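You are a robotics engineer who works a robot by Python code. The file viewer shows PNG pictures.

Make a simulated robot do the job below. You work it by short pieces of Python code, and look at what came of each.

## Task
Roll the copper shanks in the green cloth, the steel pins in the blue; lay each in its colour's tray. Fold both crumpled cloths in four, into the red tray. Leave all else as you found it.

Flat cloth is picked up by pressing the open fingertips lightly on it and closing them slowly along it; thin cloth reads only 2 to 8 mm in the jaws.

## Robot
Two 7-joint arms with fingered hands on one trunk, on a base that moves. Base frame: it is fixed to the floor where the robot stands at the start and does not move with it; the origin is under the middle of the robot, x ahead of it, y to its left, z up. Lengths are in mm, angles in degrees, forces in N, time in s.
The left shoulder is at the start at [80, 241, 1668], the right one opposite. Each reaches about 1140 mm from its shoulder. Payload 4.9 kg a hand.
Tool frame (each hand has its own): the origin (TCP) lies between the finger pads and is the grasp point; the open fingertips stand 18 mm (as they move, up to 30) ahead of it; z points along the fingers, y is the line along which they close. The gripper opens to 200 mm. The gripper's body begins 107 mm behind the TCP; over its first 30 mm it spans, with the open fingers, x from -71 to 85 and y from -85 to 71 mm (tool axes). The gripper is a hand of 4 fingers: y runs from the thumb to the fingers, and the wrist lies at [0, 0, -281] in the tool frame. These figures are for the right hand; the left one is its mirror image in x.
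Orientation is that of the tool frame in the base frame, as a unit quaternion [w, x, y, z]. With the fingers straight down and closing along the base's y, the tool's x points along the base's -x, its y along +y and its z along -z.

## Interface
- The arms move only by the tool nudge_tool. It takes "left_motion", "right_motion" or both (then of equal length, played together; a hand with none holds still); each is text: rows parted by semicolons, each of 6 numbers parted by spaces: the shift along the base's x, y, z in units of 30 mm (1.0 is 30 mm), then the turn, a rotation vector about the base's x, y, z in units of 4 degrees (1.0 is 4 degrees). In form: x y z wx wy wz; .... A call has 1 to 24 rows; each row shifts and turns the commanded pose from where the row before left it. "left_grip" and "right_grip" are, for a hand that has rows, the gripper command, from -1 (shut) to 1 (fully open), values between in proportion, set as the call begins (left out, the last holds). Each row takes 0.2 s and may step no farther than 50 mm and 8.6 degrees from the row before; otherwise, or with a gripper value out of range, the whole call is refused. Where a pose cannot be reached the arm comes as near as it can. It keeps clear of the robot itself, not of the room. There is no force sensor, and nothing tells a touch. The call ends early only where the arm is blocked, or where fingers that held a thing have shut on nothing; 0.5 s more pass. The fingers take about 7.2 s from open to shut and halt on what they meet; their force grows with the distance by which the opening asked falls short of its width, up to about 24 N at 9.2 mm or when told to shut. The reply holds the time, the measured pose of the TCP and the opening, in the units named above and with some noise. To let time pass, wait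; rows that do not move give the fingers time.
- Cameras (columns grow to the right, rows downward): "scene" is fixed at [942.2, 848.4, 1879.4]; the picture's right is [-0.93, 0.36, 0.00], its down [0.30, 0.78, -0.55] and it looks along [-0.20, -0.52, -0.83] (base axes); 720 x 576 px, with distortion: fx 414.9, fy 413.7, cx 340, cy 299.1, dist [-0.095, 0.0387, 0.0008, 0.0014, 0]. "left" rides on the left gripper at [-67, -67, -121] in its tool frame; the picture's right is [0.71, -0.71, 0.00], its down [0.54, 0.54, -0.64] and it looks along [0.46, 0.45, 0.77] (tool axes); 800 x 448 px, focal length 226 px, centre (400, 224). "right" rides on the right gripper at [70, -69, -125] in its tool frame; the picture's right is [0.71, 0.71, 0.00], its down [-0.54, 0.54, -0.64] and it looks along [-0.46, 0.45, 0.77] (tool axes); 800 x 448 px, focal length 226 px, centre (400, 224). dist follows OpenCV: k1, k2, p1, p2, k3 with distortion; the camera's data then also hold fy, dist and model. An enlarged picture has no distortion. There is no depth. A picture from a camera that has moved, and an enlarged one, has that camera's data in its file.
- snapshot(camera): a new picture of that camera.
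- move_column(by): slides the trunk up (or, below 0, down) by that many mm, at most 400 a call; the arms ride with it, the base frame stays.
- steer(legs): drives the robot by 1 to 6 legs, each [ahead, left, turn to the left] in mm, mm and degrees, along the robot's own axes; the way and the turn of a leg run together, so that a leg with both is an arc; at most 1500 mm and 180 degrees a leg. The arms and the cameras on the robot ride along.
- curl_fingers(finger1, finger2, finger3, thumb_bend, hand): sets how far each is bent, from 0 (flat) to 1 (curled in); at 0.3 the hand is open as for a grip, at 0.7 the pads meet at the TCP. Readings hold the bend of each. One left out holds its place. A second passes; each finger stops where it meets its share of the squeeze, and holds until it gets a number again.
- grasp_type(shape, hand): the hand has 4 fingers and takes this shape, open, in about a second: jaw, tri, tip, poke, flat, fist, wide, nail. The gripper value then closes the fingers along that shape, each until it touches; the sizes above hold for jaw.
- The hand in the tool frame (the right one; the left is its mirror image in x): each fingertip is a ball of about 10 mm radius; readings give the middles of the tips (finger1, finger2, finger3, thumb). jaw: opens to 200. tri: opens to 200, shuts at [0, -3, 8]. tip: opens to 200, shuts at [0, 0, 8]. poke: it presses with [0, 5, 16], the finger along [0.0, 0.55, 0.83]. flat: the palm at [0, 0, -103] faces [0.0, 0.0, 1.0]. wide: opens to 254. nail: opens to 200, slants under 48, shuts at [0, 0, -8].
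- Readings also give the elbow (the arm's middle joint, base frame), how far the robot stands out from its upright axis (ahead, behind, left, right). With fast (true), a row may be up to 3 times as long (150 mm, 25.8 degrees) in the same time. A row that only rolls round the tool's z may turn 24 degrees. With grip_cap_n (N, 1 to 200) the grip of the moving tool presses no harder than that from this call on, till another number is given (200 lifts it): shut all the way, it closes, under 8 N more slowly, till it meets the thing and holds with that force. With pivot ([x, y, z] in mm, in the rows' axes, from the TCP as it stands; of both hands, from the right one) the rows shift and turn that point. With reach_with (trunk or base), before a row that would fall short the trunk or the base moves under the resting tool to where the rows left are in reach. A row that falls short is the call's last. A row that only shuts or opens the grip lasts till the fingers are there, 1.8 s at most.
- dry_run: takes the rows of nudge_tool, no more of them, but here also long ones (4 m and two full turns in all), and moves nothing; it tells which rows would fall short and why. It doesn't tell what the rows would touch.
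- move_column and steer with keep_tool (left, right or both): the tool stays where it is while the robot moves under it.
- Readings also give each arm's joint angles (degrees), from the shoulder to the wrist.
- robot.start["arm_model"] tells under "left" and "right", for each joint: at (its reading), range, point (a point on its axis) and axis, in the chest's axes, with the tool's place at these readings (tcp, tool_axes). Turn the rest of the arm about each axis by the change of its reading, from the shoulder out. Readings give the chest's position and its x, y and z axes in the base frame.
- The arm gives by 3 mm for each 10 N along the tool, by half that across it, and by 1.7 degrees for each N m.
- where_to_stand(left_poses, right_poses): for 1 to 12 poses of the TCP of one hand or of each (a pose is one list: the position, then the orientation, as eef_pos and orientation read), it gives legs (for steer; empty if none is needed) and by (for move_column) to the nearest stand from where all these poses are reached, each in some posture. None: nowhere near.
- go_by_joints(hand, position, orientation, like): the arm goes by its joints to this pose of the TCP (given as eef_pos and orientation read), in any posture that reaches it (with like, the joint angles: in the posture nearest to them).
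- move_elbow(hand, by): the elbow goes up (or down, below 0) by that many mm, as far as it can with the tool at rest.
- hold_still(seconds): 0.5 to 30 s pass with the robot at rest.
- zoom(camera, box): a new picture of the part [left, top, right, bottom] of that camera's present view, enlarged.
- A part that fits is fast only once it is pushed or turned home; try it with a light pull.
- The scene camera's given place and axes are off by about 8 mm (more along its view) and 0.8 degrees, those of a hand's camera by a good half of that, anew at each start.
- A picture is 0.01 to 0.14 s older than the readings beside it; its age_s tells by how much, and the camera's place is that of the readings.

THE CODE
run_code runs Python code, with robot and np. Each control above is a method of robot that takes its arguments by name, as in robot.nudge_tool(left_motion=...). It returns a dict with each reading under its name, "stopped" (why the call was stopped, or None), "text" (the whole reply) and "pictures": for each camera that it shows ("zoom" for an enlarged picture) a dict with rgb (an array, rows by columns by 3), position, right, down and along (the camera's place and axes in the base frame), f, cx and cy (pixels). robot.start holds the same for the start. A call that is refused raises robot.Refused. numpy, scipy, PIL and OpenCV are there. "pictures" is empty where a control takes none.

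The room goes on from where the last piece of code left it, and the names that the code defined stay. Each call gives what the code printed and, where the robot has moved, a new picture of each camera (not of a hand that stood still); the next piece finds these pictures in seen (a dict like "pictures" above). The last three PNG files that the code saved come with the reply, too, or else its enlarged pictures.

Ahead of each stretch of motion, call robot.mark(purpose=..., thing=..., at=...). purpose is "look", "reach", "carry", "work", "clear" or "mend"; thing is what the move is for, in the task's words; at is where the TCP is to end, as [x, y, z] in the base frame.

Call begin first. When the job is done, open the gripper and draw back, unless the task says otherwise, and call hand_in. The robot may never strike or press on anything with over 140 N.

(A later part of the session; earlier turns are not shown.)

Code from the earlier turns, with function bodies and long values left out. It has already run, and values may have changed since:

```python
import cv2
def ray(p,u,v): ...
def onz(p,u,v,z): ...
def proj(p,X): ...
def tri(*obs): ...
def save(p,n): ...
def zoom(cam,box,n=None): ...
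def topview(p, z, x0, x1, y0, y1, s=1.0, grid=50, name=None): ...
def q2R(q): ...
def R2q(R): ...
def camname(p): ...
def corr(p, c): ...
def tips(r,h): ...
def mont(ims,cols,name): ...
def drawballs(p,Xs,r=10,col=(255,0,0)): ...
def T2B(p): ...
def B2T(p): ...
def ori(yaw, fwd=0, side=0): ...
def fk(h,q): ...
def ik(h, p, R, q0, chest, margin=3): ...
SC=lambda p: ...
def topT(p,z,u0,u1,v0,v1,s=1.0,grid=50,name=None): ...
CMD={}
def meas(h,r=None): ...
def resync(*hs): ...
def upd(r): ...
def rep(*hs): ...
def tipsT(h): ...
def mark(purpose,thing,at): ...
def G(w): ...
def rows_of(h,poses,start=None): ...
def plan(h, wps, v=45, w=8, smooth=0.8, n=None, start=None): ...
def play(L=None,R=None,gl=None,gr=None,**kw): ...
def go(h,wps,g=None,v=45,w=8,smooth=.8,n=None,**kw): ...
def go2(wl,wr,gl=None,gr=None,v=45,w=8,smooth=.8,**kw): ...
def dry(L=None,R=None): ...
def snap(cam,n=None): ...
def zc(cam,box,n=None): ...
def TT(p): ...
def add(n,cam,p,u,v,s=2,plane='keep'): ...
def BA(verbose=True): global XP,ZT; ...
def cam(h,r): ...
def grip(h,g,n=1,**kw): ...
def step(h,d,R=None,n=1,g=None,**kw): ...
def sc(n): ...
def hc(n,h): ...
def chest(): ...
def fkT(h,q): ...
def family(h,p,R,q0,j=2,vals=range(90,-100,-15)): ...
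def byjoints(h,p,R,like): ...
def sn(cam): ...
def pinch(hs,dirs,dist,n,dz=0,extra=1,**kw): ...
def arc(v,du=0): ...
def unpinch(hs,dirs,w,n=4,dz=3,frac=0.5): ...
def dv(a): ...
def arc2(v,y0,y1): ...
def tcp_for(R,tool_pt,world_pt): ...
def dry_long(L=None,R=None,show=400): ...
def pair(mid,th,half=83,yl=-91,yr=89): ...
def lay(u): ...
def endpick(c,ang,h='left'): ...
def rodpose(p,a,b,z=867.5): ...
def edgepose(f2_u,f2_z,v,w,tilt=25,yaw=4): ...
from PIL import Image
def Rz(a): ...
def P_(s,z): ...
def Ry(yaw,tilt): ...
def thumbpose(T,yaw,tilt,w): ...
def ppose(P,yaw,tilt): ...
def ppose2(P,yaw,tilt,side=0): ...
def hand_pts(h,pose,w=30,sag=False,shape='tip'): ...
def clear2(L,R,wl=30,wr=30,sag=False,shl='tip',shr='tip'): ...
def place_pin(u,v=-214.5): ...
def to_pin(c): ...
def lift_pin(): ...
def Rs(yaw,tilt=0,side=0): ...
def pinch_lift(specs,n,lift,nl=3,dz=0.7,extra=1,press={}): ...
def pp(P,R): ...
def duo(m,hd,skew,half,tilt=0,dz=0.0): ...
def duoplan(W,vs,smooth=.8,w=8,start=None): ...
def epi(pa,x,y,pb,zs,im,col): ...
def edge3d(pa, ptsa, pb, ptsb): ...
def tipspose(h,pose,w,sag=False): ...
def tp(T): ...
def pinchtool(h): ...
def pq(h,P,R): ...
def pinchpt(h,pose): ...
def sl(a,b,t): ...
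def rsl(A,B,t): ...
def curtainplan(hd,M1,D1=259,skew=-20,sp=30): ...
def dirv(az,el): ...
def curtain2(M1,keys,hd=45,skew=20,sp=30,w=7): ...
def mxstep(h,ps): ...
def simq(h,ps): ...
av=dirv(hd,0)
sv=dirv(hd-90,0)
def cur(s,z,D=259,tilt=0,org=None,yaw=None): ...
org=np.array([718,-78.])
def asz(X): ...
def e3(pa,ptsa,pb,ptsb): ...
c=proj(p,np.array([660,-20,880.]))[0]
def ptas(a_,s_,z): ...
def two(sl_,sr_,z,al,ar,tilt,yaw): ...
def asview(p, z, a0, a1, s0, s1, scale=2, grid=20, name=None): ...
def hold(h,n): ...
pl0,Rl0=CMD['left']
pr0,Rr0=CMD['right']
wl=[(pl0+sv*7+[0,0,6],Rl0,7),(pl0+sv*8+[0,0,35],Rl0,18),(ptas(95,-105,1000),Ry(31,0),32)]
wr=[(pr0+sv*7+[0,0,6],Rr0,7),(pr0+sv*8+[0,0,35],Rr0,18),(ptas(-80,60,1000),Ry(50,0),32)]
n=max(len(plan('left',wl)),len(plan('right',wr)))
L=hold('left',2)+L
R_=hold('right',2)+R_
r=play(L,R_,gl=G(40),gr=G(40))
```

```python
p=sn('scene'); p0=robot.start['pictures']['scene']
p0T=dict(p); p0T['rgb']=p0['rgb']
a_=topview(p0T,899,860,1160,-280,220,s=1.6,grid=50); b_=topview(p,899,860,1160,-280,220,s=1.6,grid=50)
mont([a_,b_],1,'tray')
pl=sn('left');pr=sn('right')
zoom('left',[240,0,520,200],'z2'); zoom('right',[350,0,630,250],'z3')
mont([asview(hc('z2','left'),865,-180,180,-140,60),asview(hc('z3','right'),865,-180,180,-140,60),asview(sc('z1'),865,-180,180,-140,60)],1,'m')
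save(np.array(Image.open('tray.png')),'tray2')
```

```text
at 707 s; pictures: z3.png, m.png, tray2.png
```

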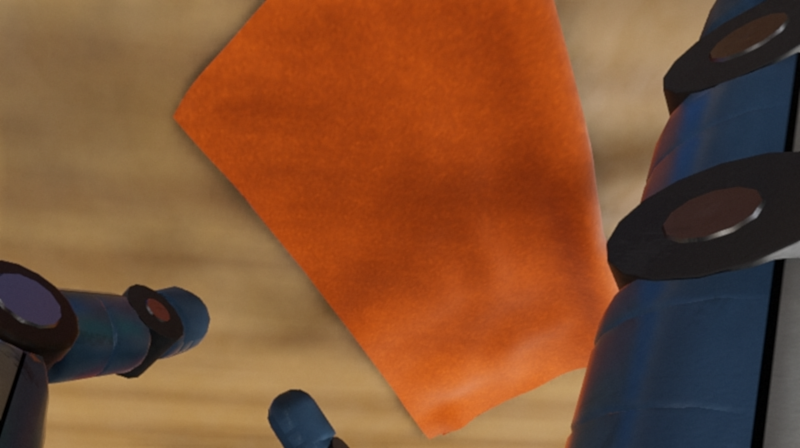

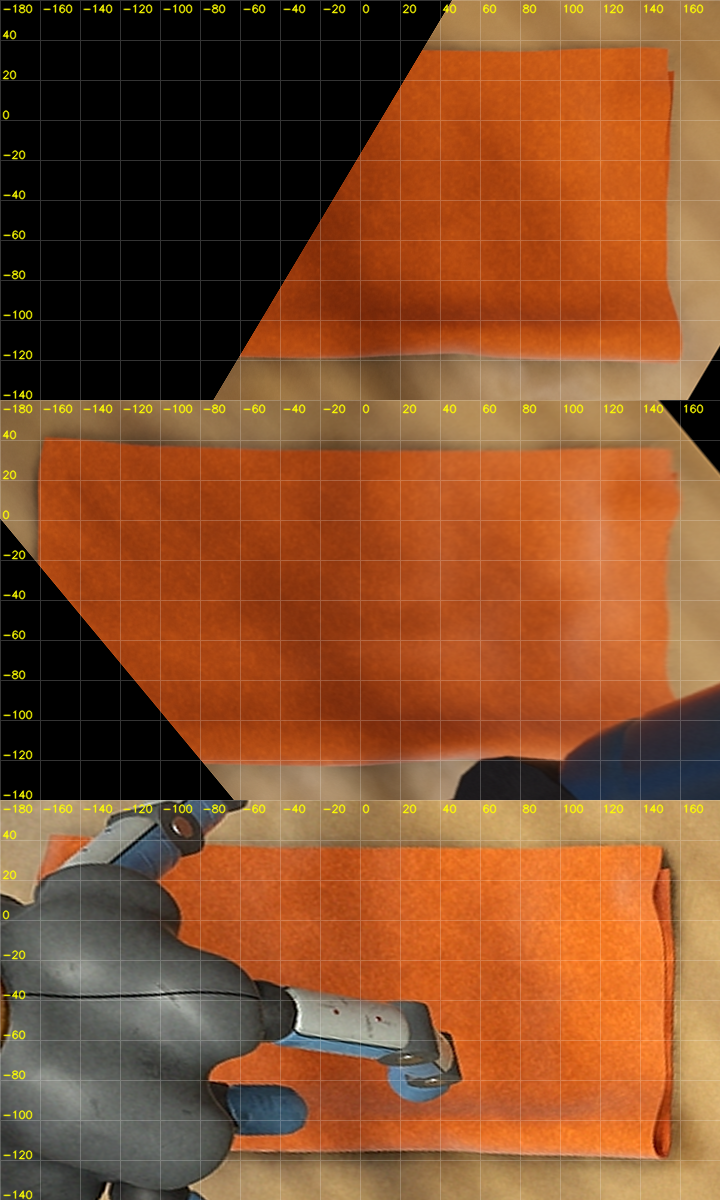

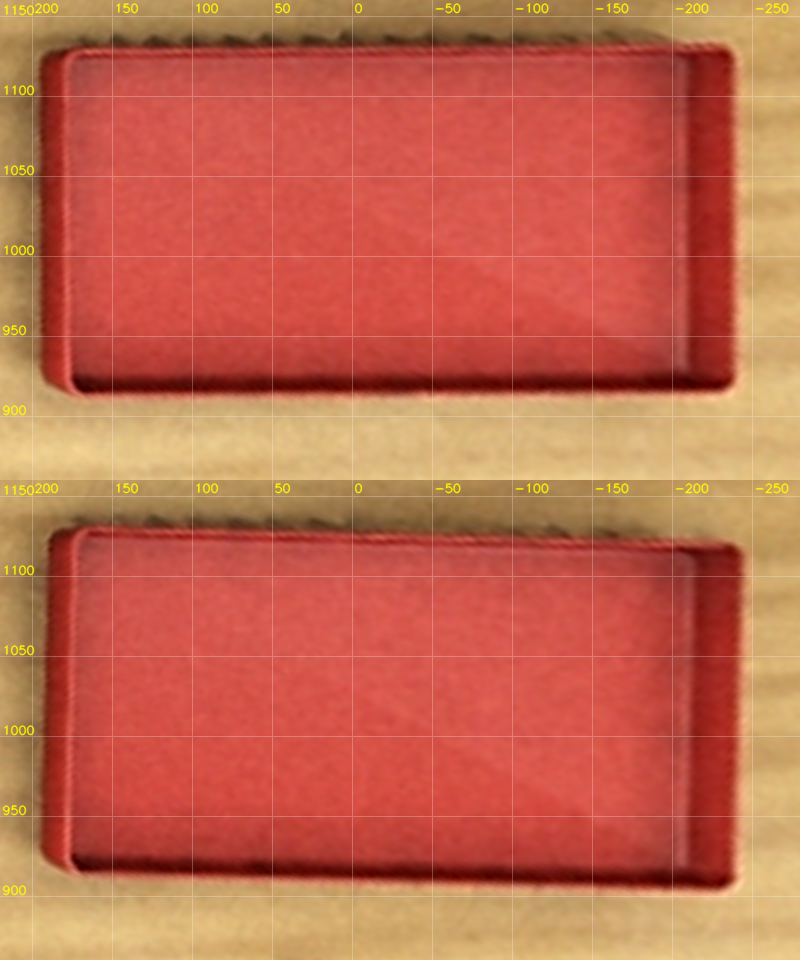

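```python
mark('reach','orange cloth middle line',ptas(-2.5,21,880))
r=upd(robot.curl_fingers(finger1=1.0,hand='right'))
rep('right')
p=sn('scene'); cc=proj(p,meas('right')[0]+[0,0,50])[0]
zoom('scene',[cc[0]-55,cc[1]-44,cc[0]+55,cc[1]+44],'z1')
save(sn('right'),'r')
```

```text
right p [ 703.3 -177.3 1000.3] err [-0.5 -0.3  0.3] rot err [ 0.5  0.2 -0. ] w 113.8 fingers q [40, 81, -114, 114, 71, -72, 30]
   tips [[125.2, 0.1, 1.0], [-0.1, 29.8, 8.2], [-143.3, -0.3, -10.7], [-0.3, -30.4, 7.7]] bend [0.19, 0.62, 0.0, 0.62]
at 708 s; pictures: scene, right, z1.png, r.png
```

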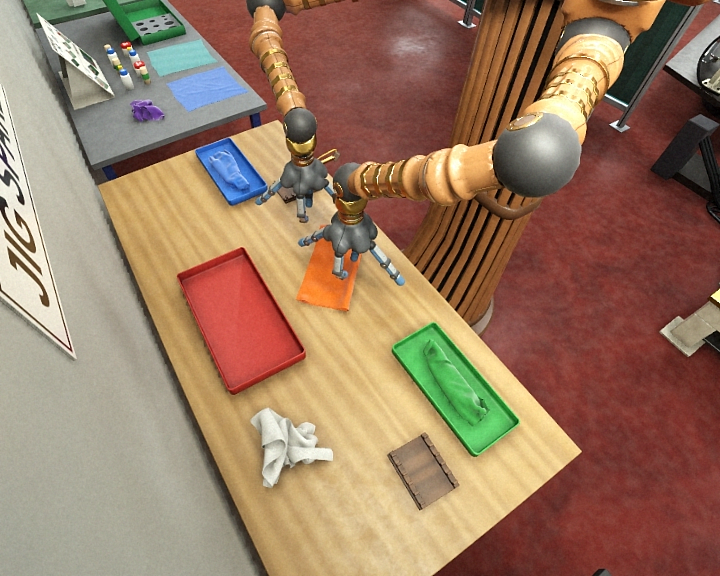

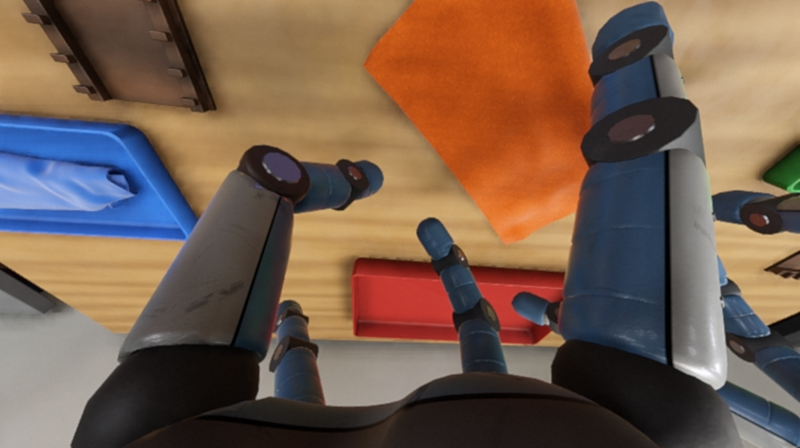

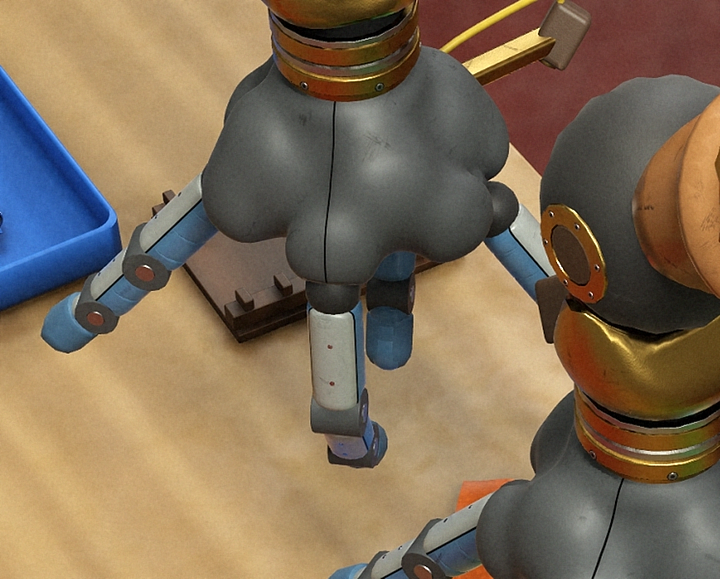

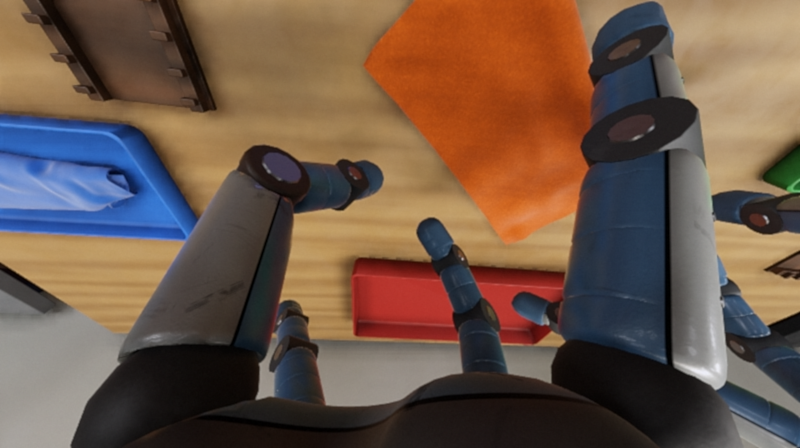

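```python
print(r['text'][:1200])
r=upd(robot.curl_fingers(finger1=1.0,hand='left'))
rep('left','right')
```

```text
clock: 708.2
left_eef_pos: [682.6, 203.9, 1000.8]
left_orientation: [-0.003, 0.404, 0.915, 0.0]
left_grip_width: 40.0
left_shape: tip
left_bend: [0.0, 0.62, 0.0, 0.62]
left_fingertips: [[-142.9, 0.4, -11.0], [0.2, 30.2, 8.6], [146.3, -0.1, -12.1], [-0.3, -29.9, 8.4]]
left_joint angles: [31.8, 96.5, -127.1, 114.1, 79.9, -53.8, 114.6]
left_elbow: [539.0, 502.0, 1535.0]
right_eef_pos: [724.6, -32.9, 1000.3]
right_orientation: [-0.003, 0.246, 0.969, 0.003]
right_grip_width: 113.8
right_shape: fingers
right_bend: [0.19, 0.62, 0.0, 0.62]
right_fingertips: [[125.2, 0.1, 1.0], [-0.1, 29.8, 8.2], [-143.3, -0.3, -10.7], [-0.3, -30.4, 7.7]]
right_joint angles: [39.6, 80.6, -114.0, 114.4, 70.7, -72.3, 29.5]
right_elbow: [687.0, -427.0, 1420.0]
trunk travel left (down, up): [-526.0, 314.0]
robot x, y, heading: [160.0, -28.7, 11.0]
stands out: [680.0, 300.0, 540.0, 570.0]
chest position: [165.1, -29.4, 1509.0]
chest axes: [[0.9809, 0.1946, -0.0049], [-0.1946, 0.9809, 0.0001], [0.0048, 0.0008, 1.0]]
left p [ 710.4   62.  1000. ] err [-0.5 -1.4  0. ] rot err [ 0.2  0.3 -0.2] w 99.9 fingers q [32, 96, -127, 114, 80, -54, 115]
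   tips [[-111.0, 0.3, 10.5], [0.2, 30.2, 8.6], [146.3, -0.1, -12.1], [-0.3, -29.9, 8.4]] bend [0.29, 0.62, 0.0, 0.62]
right p [ 703.4 -177.4 1000.2] err [-0.4 -0.4  0.2] rot err [ 0.5  0.2 -0. ] w 74.0 fingers q [40, 81, -114, 114, 71, -72, 30]
   tips [[82.9, -0.5, 17.8], [-0.1, 29.8, 8.2], [-143.3, -0.3, -10.7], [-0.3, -30.4, 7.7]] bend [0.39, 0.62, 0.0, 0.62]
at 710 s; pictures: scene, right, left
```

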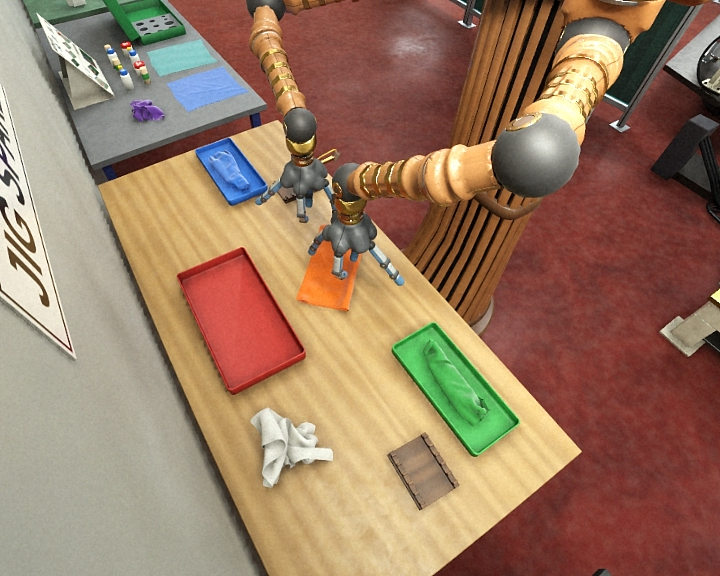

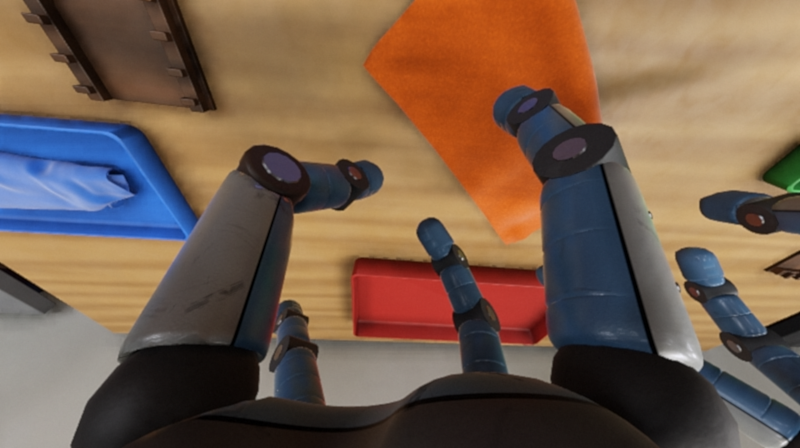

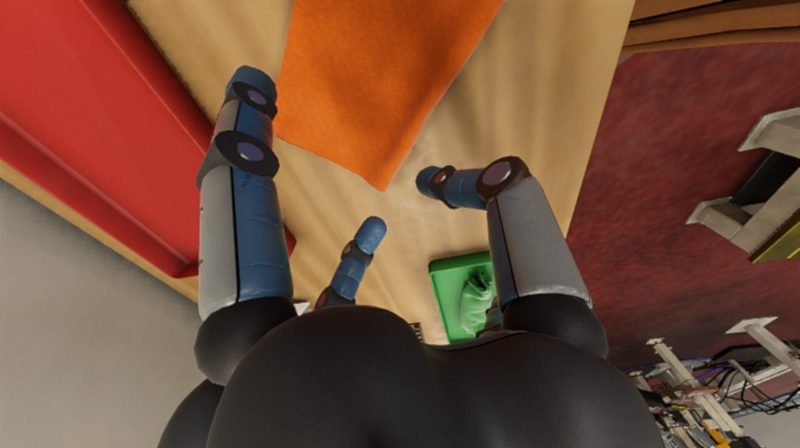

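```python
r=upd(robot.hold_still(seconds=4))
rep('left','right')
p=sn('scene'); cc=proj(p,meas('left')[0]+[0,0,50])[0]
zoom('scene',[cc[0]-55,cc[1]-44,cc[0]+55,cc[1]+44],'z1')
save(sn('right'),'r');save(sn('left'),'l')
```

```text
left p [ 710.3   62.1 1000.1] err [-0.6 -1.3  0.1] rot err [ 0.2  0.3 -0.2] w 37.1 fingers q [32, 96, -127, 114, 80, -54, 115]
   tips [[-41.9, 0.2, 15.6], [0.2, 30.2, 8.6], [146.3, -0.1, -12.1], [-0.3, -29.9, 8.4]] bend [0.55, 0.62, 0.0, 0.62]
right p [ 703.3 -177.3 1000.3] err [-0.5 -0.3  0.3] rot err [ 0.5  0.2 -0. ] w 17.4 fingers q [40, 81, -114, 114, 71, -72, 30]
   tips [[2.7, 0.1, -1.7], [-0.1, 29.8, 8.2], [-143.3, -0.3, -10.7], [-0.3, -30.4, 7.7]] bend [0.75, 0.62, 0.0, 0.62]
at 714 s; pictures: scene, right, left, z1.png, r.png, l.png
```

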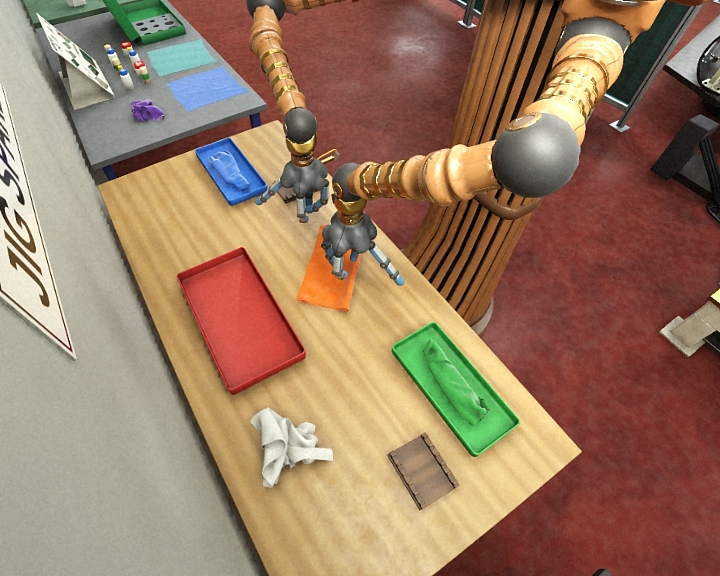

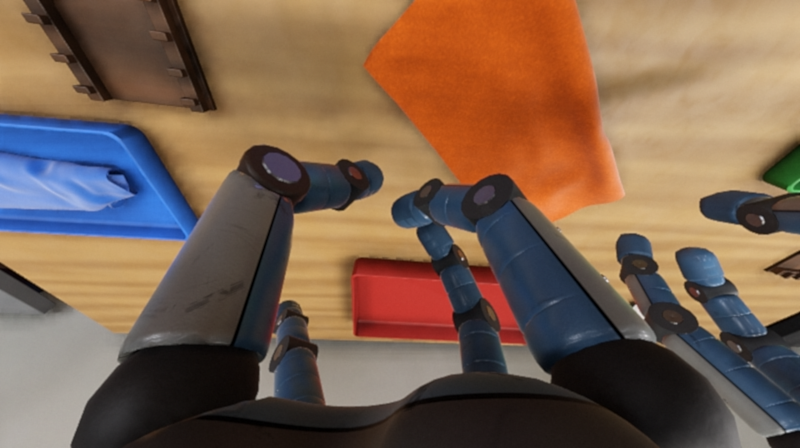

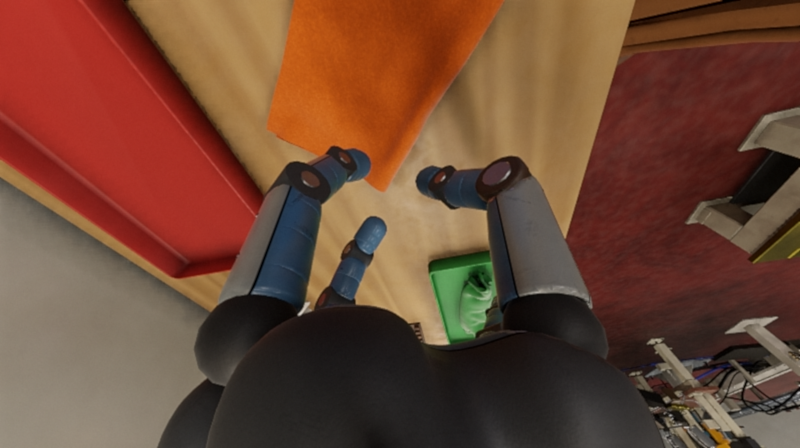

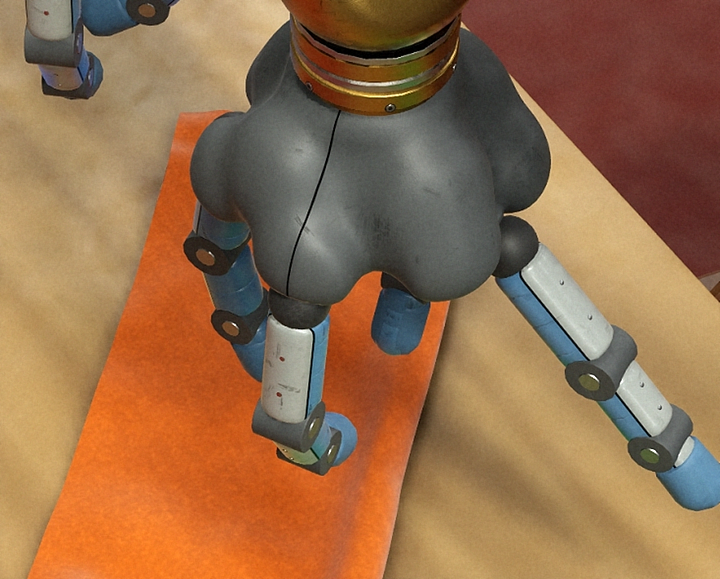

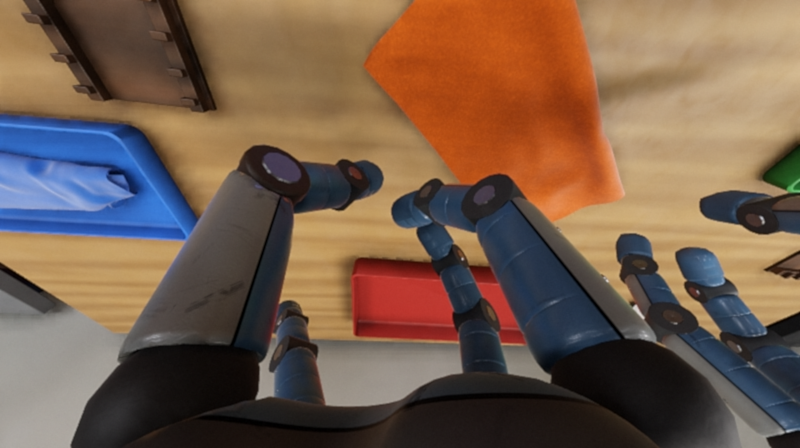

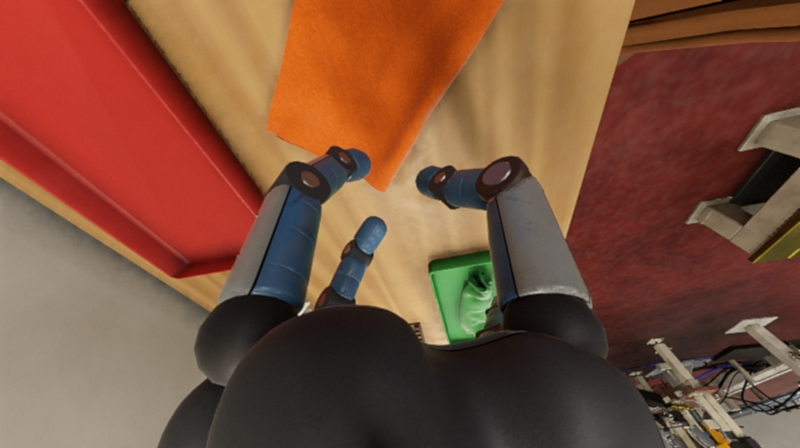

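```python
def hand_pts2(h,pose,w=30):
    p,R=pose;sx=1 if h=='right' else -1;S=[]
    def seg(a,b,r,n=5):
        for t in np.linspace(0,1,n): S.append((*(np.array(a,float)*(1-t)+np.array(b,float)*t),r))
    S.append((0,0,-128,69));seg((0,0,-160),(0,0,-290),46)
    seg((sx*70,-69,-125),(sx*30,-30,-180),19)
    for dy in(1,-1):
        d=np.array([0,dy,0.]);rr=w/2+10;tip=d*rr+[0,0,8];pip=d*(52+(rr-10)*0.45)+[0,0,-45]
        seg(d*55+[0,0,-105],pip,14);seg(pip,tip,12)
    seg((sx*55,0,-105),(sx*56,0,-42),15);seg((sx*56,0,-42),(0,0,-5),12)
    seg((-sx*55,0,-105),(-sx*106,0,-58),14);seg((-sx*106,0,-58),(-sx*146,0,-12),12)
    S=np.array(S);return S[:,:3]@R.T+p,S[:,3]
def clear3(L,R,w=40):
    out=[]
    for l,r_ in zip(L,R):
        a,ra=hand_pts2('left',l,w);b,rb=hand_pts2('right',r_,w)
        out.append((np.linalg.norm(a[:,None]-b[None],axis=2)-ra[:,None]-rb[None]).min())
    return np.round(out).astype(int).tolist()
for toe in(10,14,18,22,26):
    print(toe,[clear3([pp(ptas(-2.5,-108,874),Rs(45-toe,0,-ln))],[pp(ptas(-2.5,21,874),Rs(45+toe,0,ln))])[0] for ln in(4,5,6,7,8)])
```

```text
10 [-4, -2, 0, 2, 4]
14 [-2, 0, 1, 3, 5]
18 [0, 2, 3, 5, 7]
22 [2, 4, 6, 8, 10]
26 [5, 7, 9, 10, 12]
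at 714 s; pictures: none, as the robot has not moved
```

```python
toe,ln=16,6.5
RL2=Rs(45-toe,0,-ln);RR2=Rs(45+toe,0,ln)
a2=-2.5
wl=[pp(ptas(25,-128,950),RL2),pp(ptas(a2,-125,915),RL2)];wr=[pp(ptas(-25,42,950),RR2),pp(ptas(a2,38,915),RR2)]
L=plan('left',wl,n=16,v=10);R_=plan('right',wr,n=16,v=10)
print(clear3(L,R_))
r=robot.dry_run(left_motion=rows_of('left',L),right_motion=rows_of('right',R_)); print(r['text'][:60])
assert r['text'].startswith('every')
r=play(L,R_)
rep('left','right')
p=sn('scene'); cc=proj(p,ptas(a2,-43,930))[0]
zoom('scene',[cc[0]-70,cc[1]-66,cc[0]+70,cc[1]+46],'z1')
```

```text
[56, 53, 49, 48, 47, 48, 51, 55, 60, 59, 53, 48, 43, 40, 38, 37]
every row is in reach
left fingertips at the last pose, as n
left p [626.4   8.6 925.3] err [-0.9 -1.1  0.4] rot err [0.4 0.4 0.1] w 34.6 fingers q [30, 86, -132, 120, 57, -53, 132]
   tips [[22.7, 0.2, -25.7], [0.2, 30.2, 8.6], [146.3, -0.1, -12.1], [-0.3, -29.9, 8.4]] bend [0.87, 0.62, 0.0, 0.62]
right p [ 743.8 -107.8  924.7] err [-0.3 -0.6 -0.2] rot err [ 0.2  0.1 -0.4] w 54.7 fingers q [29, 74, -114, 95, 77, -67, 10]
   tips [[-26.9, -0.3, -48.0], [-0.1, 29.8, 8.2], [-144.3, 0.5, -11.5], [-0.3, -30.4, 7.7]] bend [0.96, 0.62, 0.0, 0.62]
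at 719 s; pictures: scene, right, left, z1.png
```

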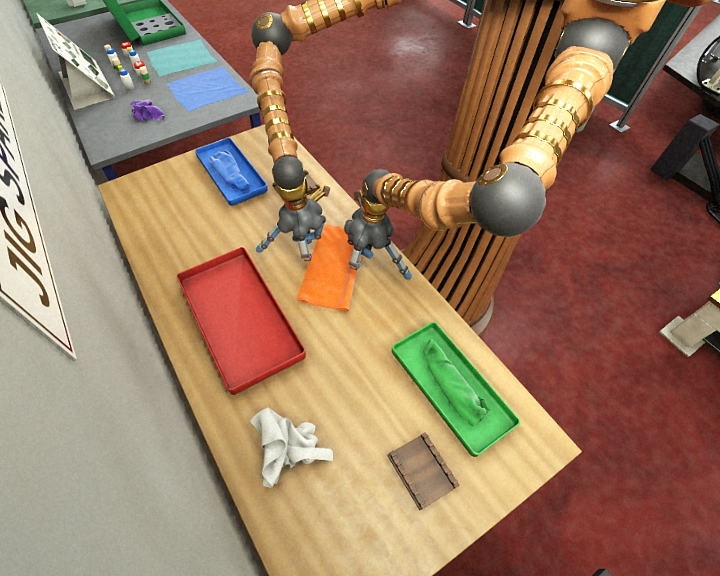

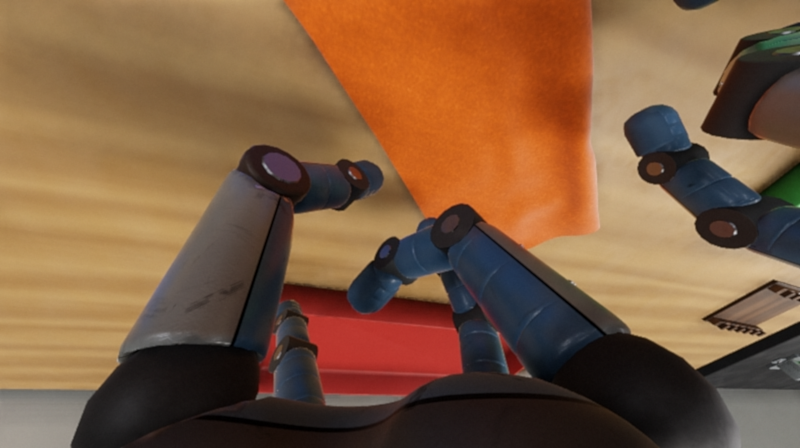

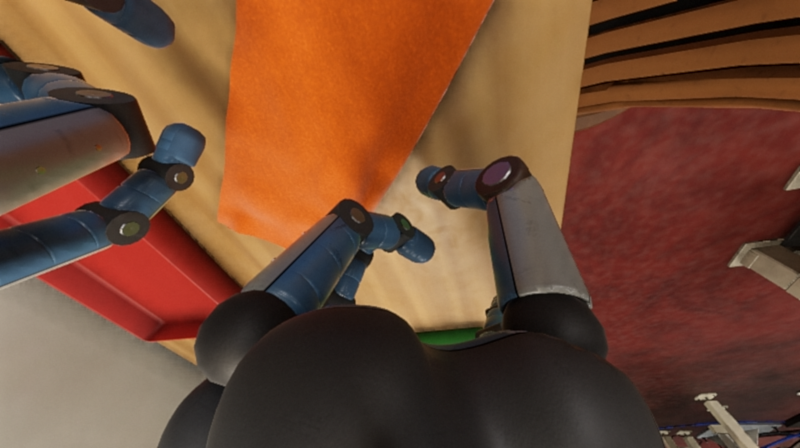

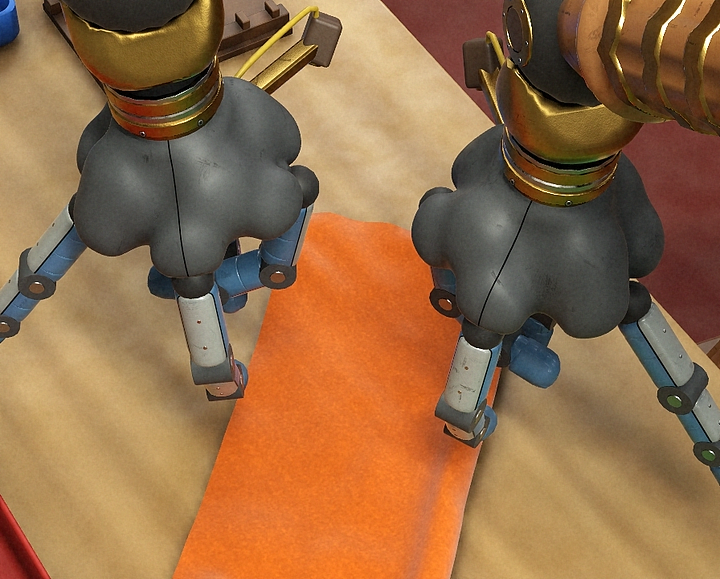

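```python
def tipmid(P,R): return (tcp_for(R,(0,0,8.2),P),R)
el=meas('left')[0]-CMD['left'][0]; er=meas('right')[0]-CMD['right'][0]; el[2]=er[2]=0
fl_=tipmid(ptas(a2,-106.5,872.0)-el,RL2); fr_=tipmid(ptas(a2,20,872.2)-er,RR2)
L=plan('left',[(fl_[0]+[0,0,16],RL2,12),(fl_[0],RL2,6)],n=8);R_=plan('right',[(fr_[0]+[0,0,16],RR2,12),(fr_[0],RR2,6)],n=8)
print(clear3(L,R_), fl_[0],fr_[0])
r=robot.dry_run(left_motion=rows_of('left',L),right_motion=rows_of('right',R_)); print(r['text'][:60])
assert r['text'].startswith('every')
mark('reach','orange cloth middle line',fr_[0])
r=play(L,R_)
rep('left','right'); print(asz(tipsT('left')),asz(tipsT('right')))
zoom('scene',[cc[0]-70,cc[1]-56,cc[0]+70,cc[1]+56],'z1')
```

```text
[33, 24, 14, 5, 1, 0, 0, 0] [641.37334148  -2.59245479 880.14728922] [731.50229326 -93.74244999 880.34728922]
every row is in reach
left fingertips at the last pose, as n
left p [640.1  -3.4 880.7] err [-1.3 -0.8  0.6] rot err [0.1 0.2 0.1] w 47.3 fingers q [28, 80, -133, 113, 55, -51, 130]
   tips [[27.8, 0.3, -38.9], [0.2, 30.2, 8.6], [146.3, -0.1, -12.1], [-0.3, -29.9, 8.4]] bend [0.93, 0.62, 0.0, 0.62]
right p [731.3 -95.5 881.1] err [-0.2 -1.7  0.8] rot err [ 0.1 -0.  -0.4] w 61.0 fingers q [27, 70, -115, 92, 74, -65, 10]
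   tips [[-26.2, 0.0, -57.3], [-0.1, 29.8, 8.2], [-144.3, 0.5, -11.5], [-0.3, -30.4, 7.7]] bend [1.0, 0.62, 0.0, 0.62]
[[   6.8 -138.4  916.3]
 [  26.4  -98.8  872.1]
 [  37.8 -249.   876.5]
 [ -31.5 -114.9  872.4]] [[  5.7  53.1 935.1]
 [ 25.6  12.9 873. ]
 [ 36.4 161.  876.1]
 [-32.4  29.3 873.3]]
at 721 s; pictures: scene, right, left, z1.png
```

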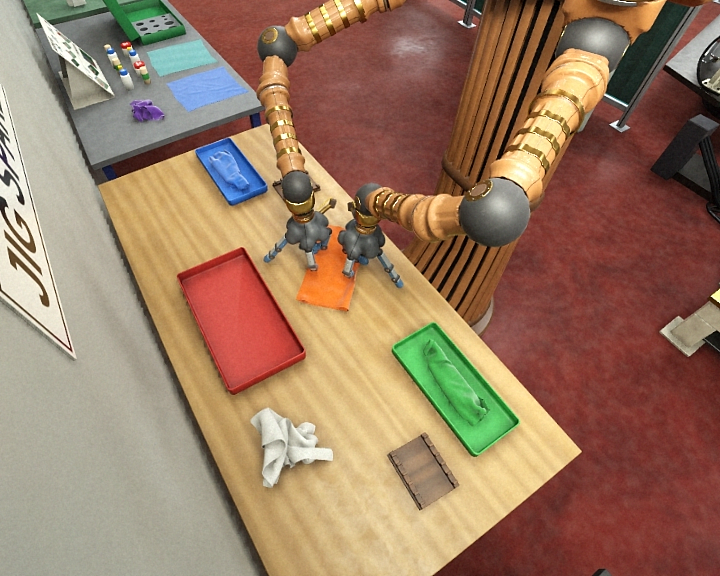

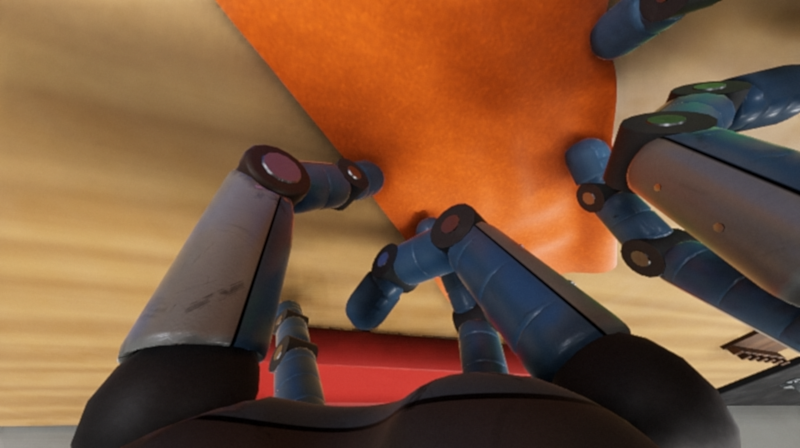

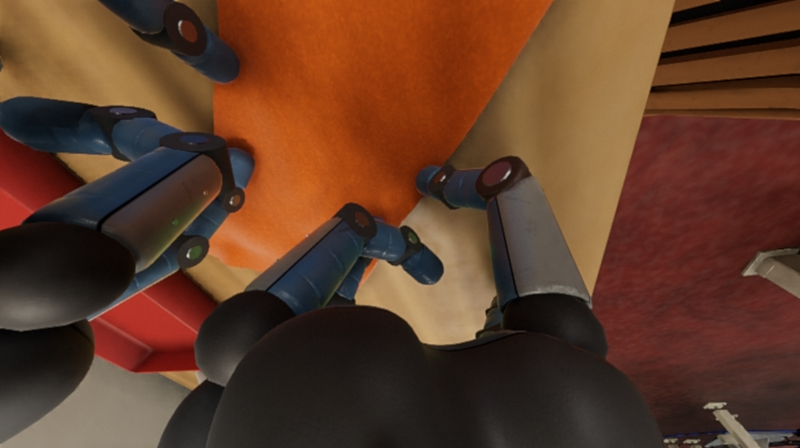

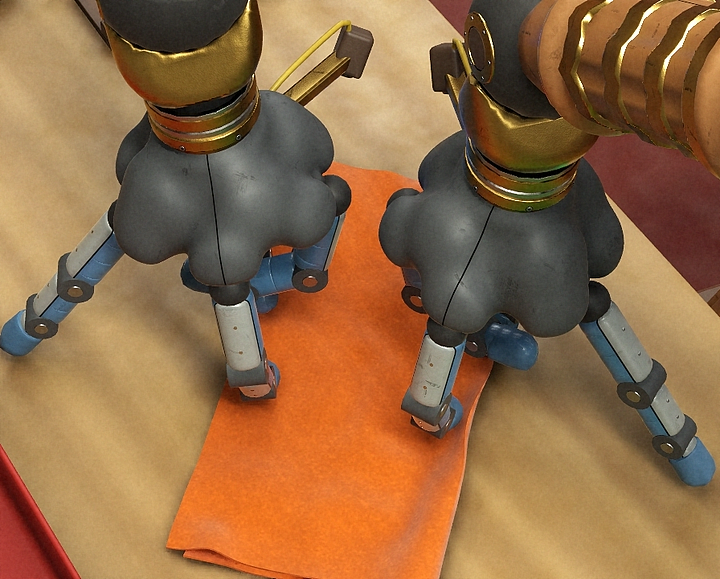

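```python
ims=[zoom('right',[560,0,680,90])['rgb'],zoom('left',[380,140,490,220])['rgb'],zoom('left',[170,30,280,110])['rgb'],zoom('right',[320,135,430,215])['rgb']]
mont([i[::1,::1] for i in ims],2,'m')
```

```text
at 721 s; pictures: m.png
```

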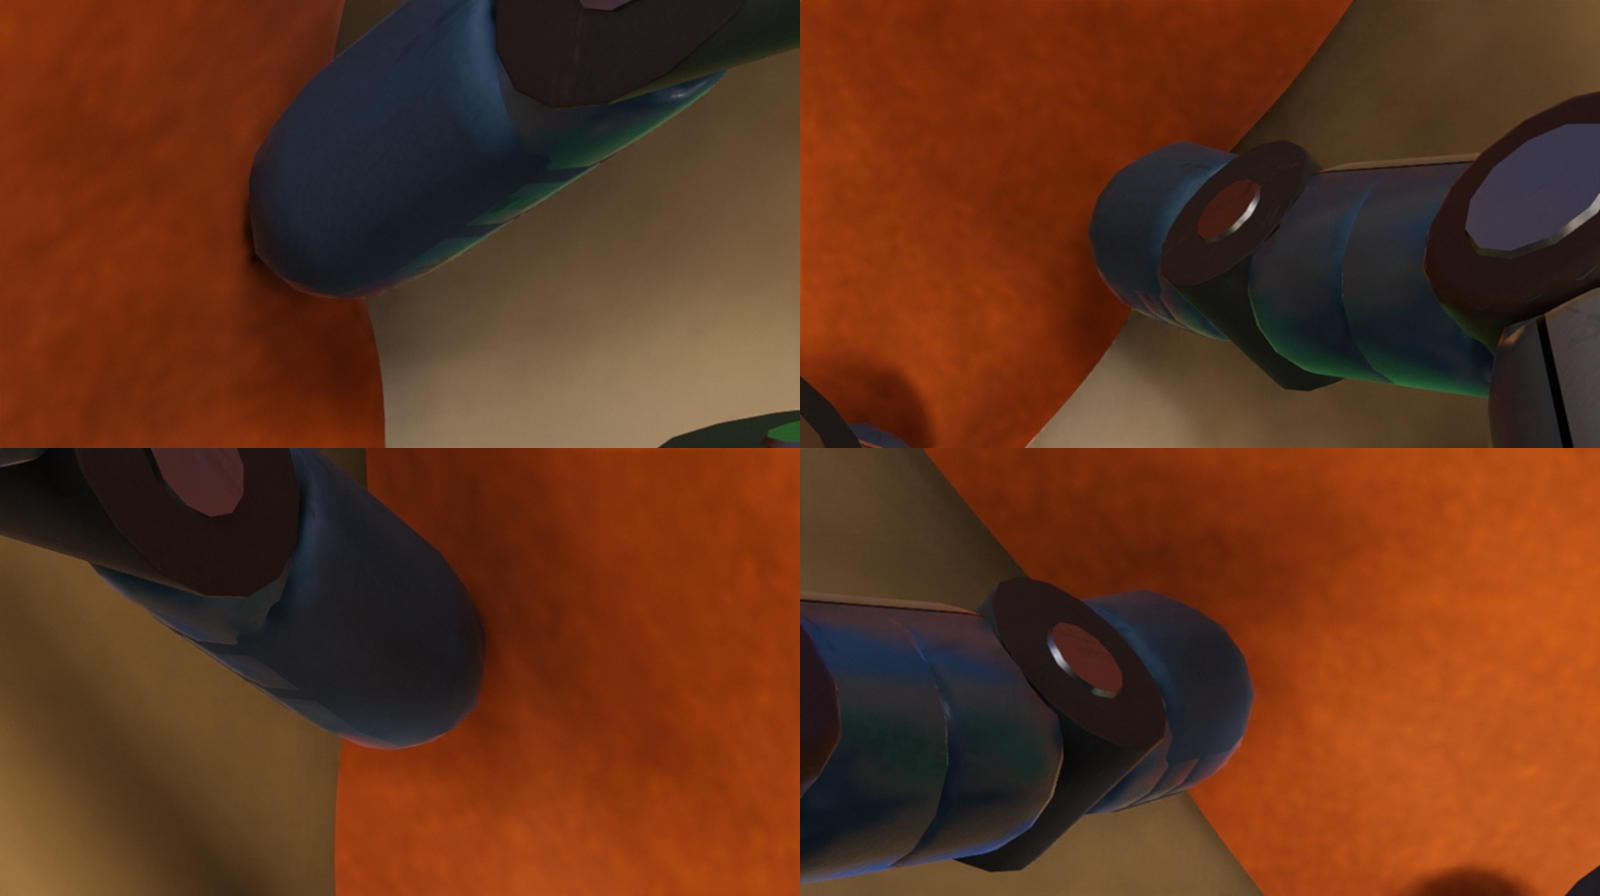

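```python
play([(CMD['left'][0]-[0,0,0.7],RL2)],[(CMD['right'][0]-[0,0,1.3],RR2)])
mark('work','orange cloth',CMD['right'][0])
r=upd(robot.curl_fingers(finger2=0.705,thumb_bend=0.705,hand='right')); rep('right')
r=upd(robot.curl_fingers(finger2=0.705,thumb_bend=0.705,hand='left')); rep('left','right')
zoom('scene',[cc[0]-70,cc[1]-56,cc[0]+70,cc[1]+56],'z1')
```

```text
right p [731.2 -95.3 881.7] err [-0.3 -1.6  2.7] rot err [-0.1  0.2 -0.3] w 57.9 fingers q [27, 70, -115, 92, 74, -66, 10]
   tips [[-26.2, 0.0, -57.3], [0.1, 21.3, 8.6], [-144.3, 0.5, -11.5], [0.4, -16.8, 8.1]] bend [1.0, 0.65, 0.0, 0.7]
left p [639.   -4.  881.2] err [-2.3 -1.4  1.8] rot err [-0.   0.2  0.1] w 59.0 fingers q [28, 80, -133, 113, 55, -51, 130]
   tips [[26.2, -0.2, -57.1], [0.1, 24.0, 9.4], [146.3, -0.1, -12.1], [0.2, -20.4, 9.3]] bend [1.0, 0.64, 0.0, 0.69]
right p [731.9 -94.2 881.5] err [ 0.3 -0.5  2.5] rot err [ 0.3 -0.2 -0.4] w 53.7 fingers q [27, 70, -115, 92, 74, -65, 10]
   tips [[-26.2, 0.0, -57.3], [1.1, 14.3, 9.1], [-144.3, 0.5, -11.5], [0.1, -7.2, 5.9]] bend [1.0, 0.68, 0.0, 0.7]
at 724 s; pictures: scene, right, left, z1.png
```

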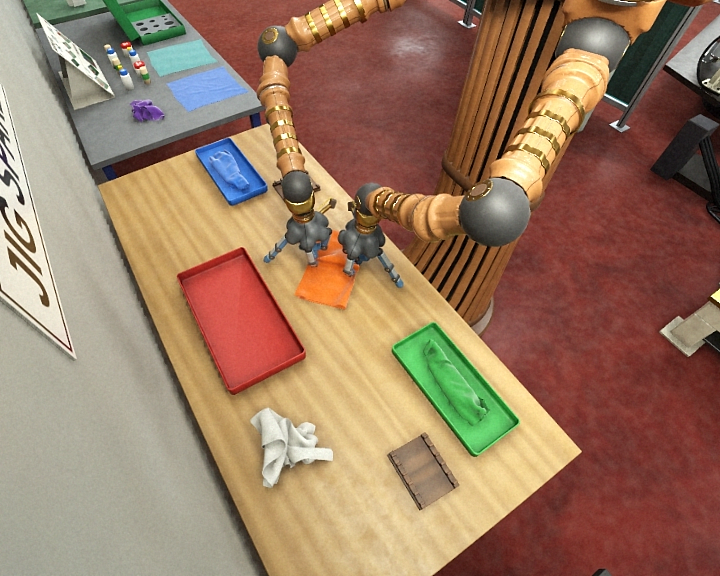

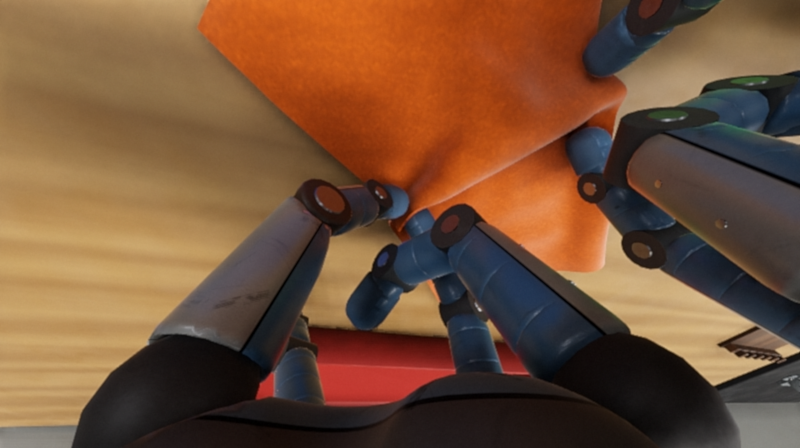

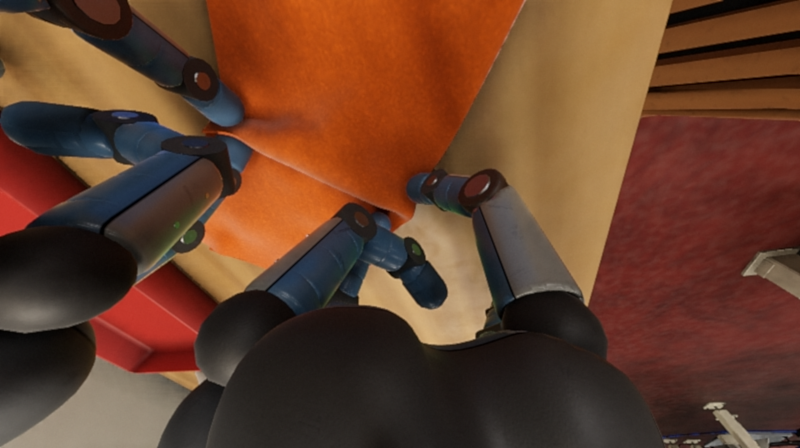

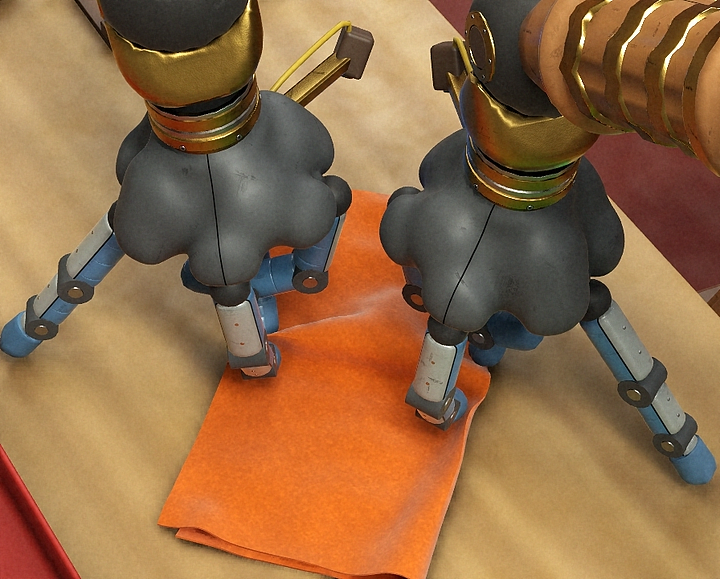

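```python
r=upd(robot.hold_still(seconds=1.2)); rep('left','right')
ims=[zoom('right',[540,20,700,160])['rgb'],zoom('left',[350,150,460,240])['rgb'],zoom('left',[170,80,290,170])['rgb'],zoom('right',[360,165,470,250])['rgb']]
mont(ims,2,'m')
zoom('scene',[cc[0]-70,cc[1]-46,cc[0]+70,cc[1]+66],'z1')
```

```text
left p [640.1  -3.7 880.3] err [-1.3 -1.1  0.9] rot err [0.1 0.  0.1] w 52.0 fingers q [28, 80, -133, 113, 55, -52, 130]
   tips [[26.2, -0.2, -57.1], [-0.3, 18.9, 7.8], [146.3, -0.1, -12.1], [-0.5, -6.1, 4.3]] bend [1.0, 0.67, 0.0, 0.7]
right p [732.  -94.2 881.6] err [ 0.5 -0.4  2.6] rot err [ 0.3 -0.2 -0.4] w 54.2 fingers q [27, 70, -115, 92, 74, -65, 10]
   tips [[-26.2, 0.0, -57.3], [1.1, 12.8, 8.7], [-144.3, 0.5, -11.5], [0.7, -7.4, 7.2]] bend [1.0, 0.68, 0.0, 0.7]
at 726 s; pictures: scene, left, m.png, z1.png
```

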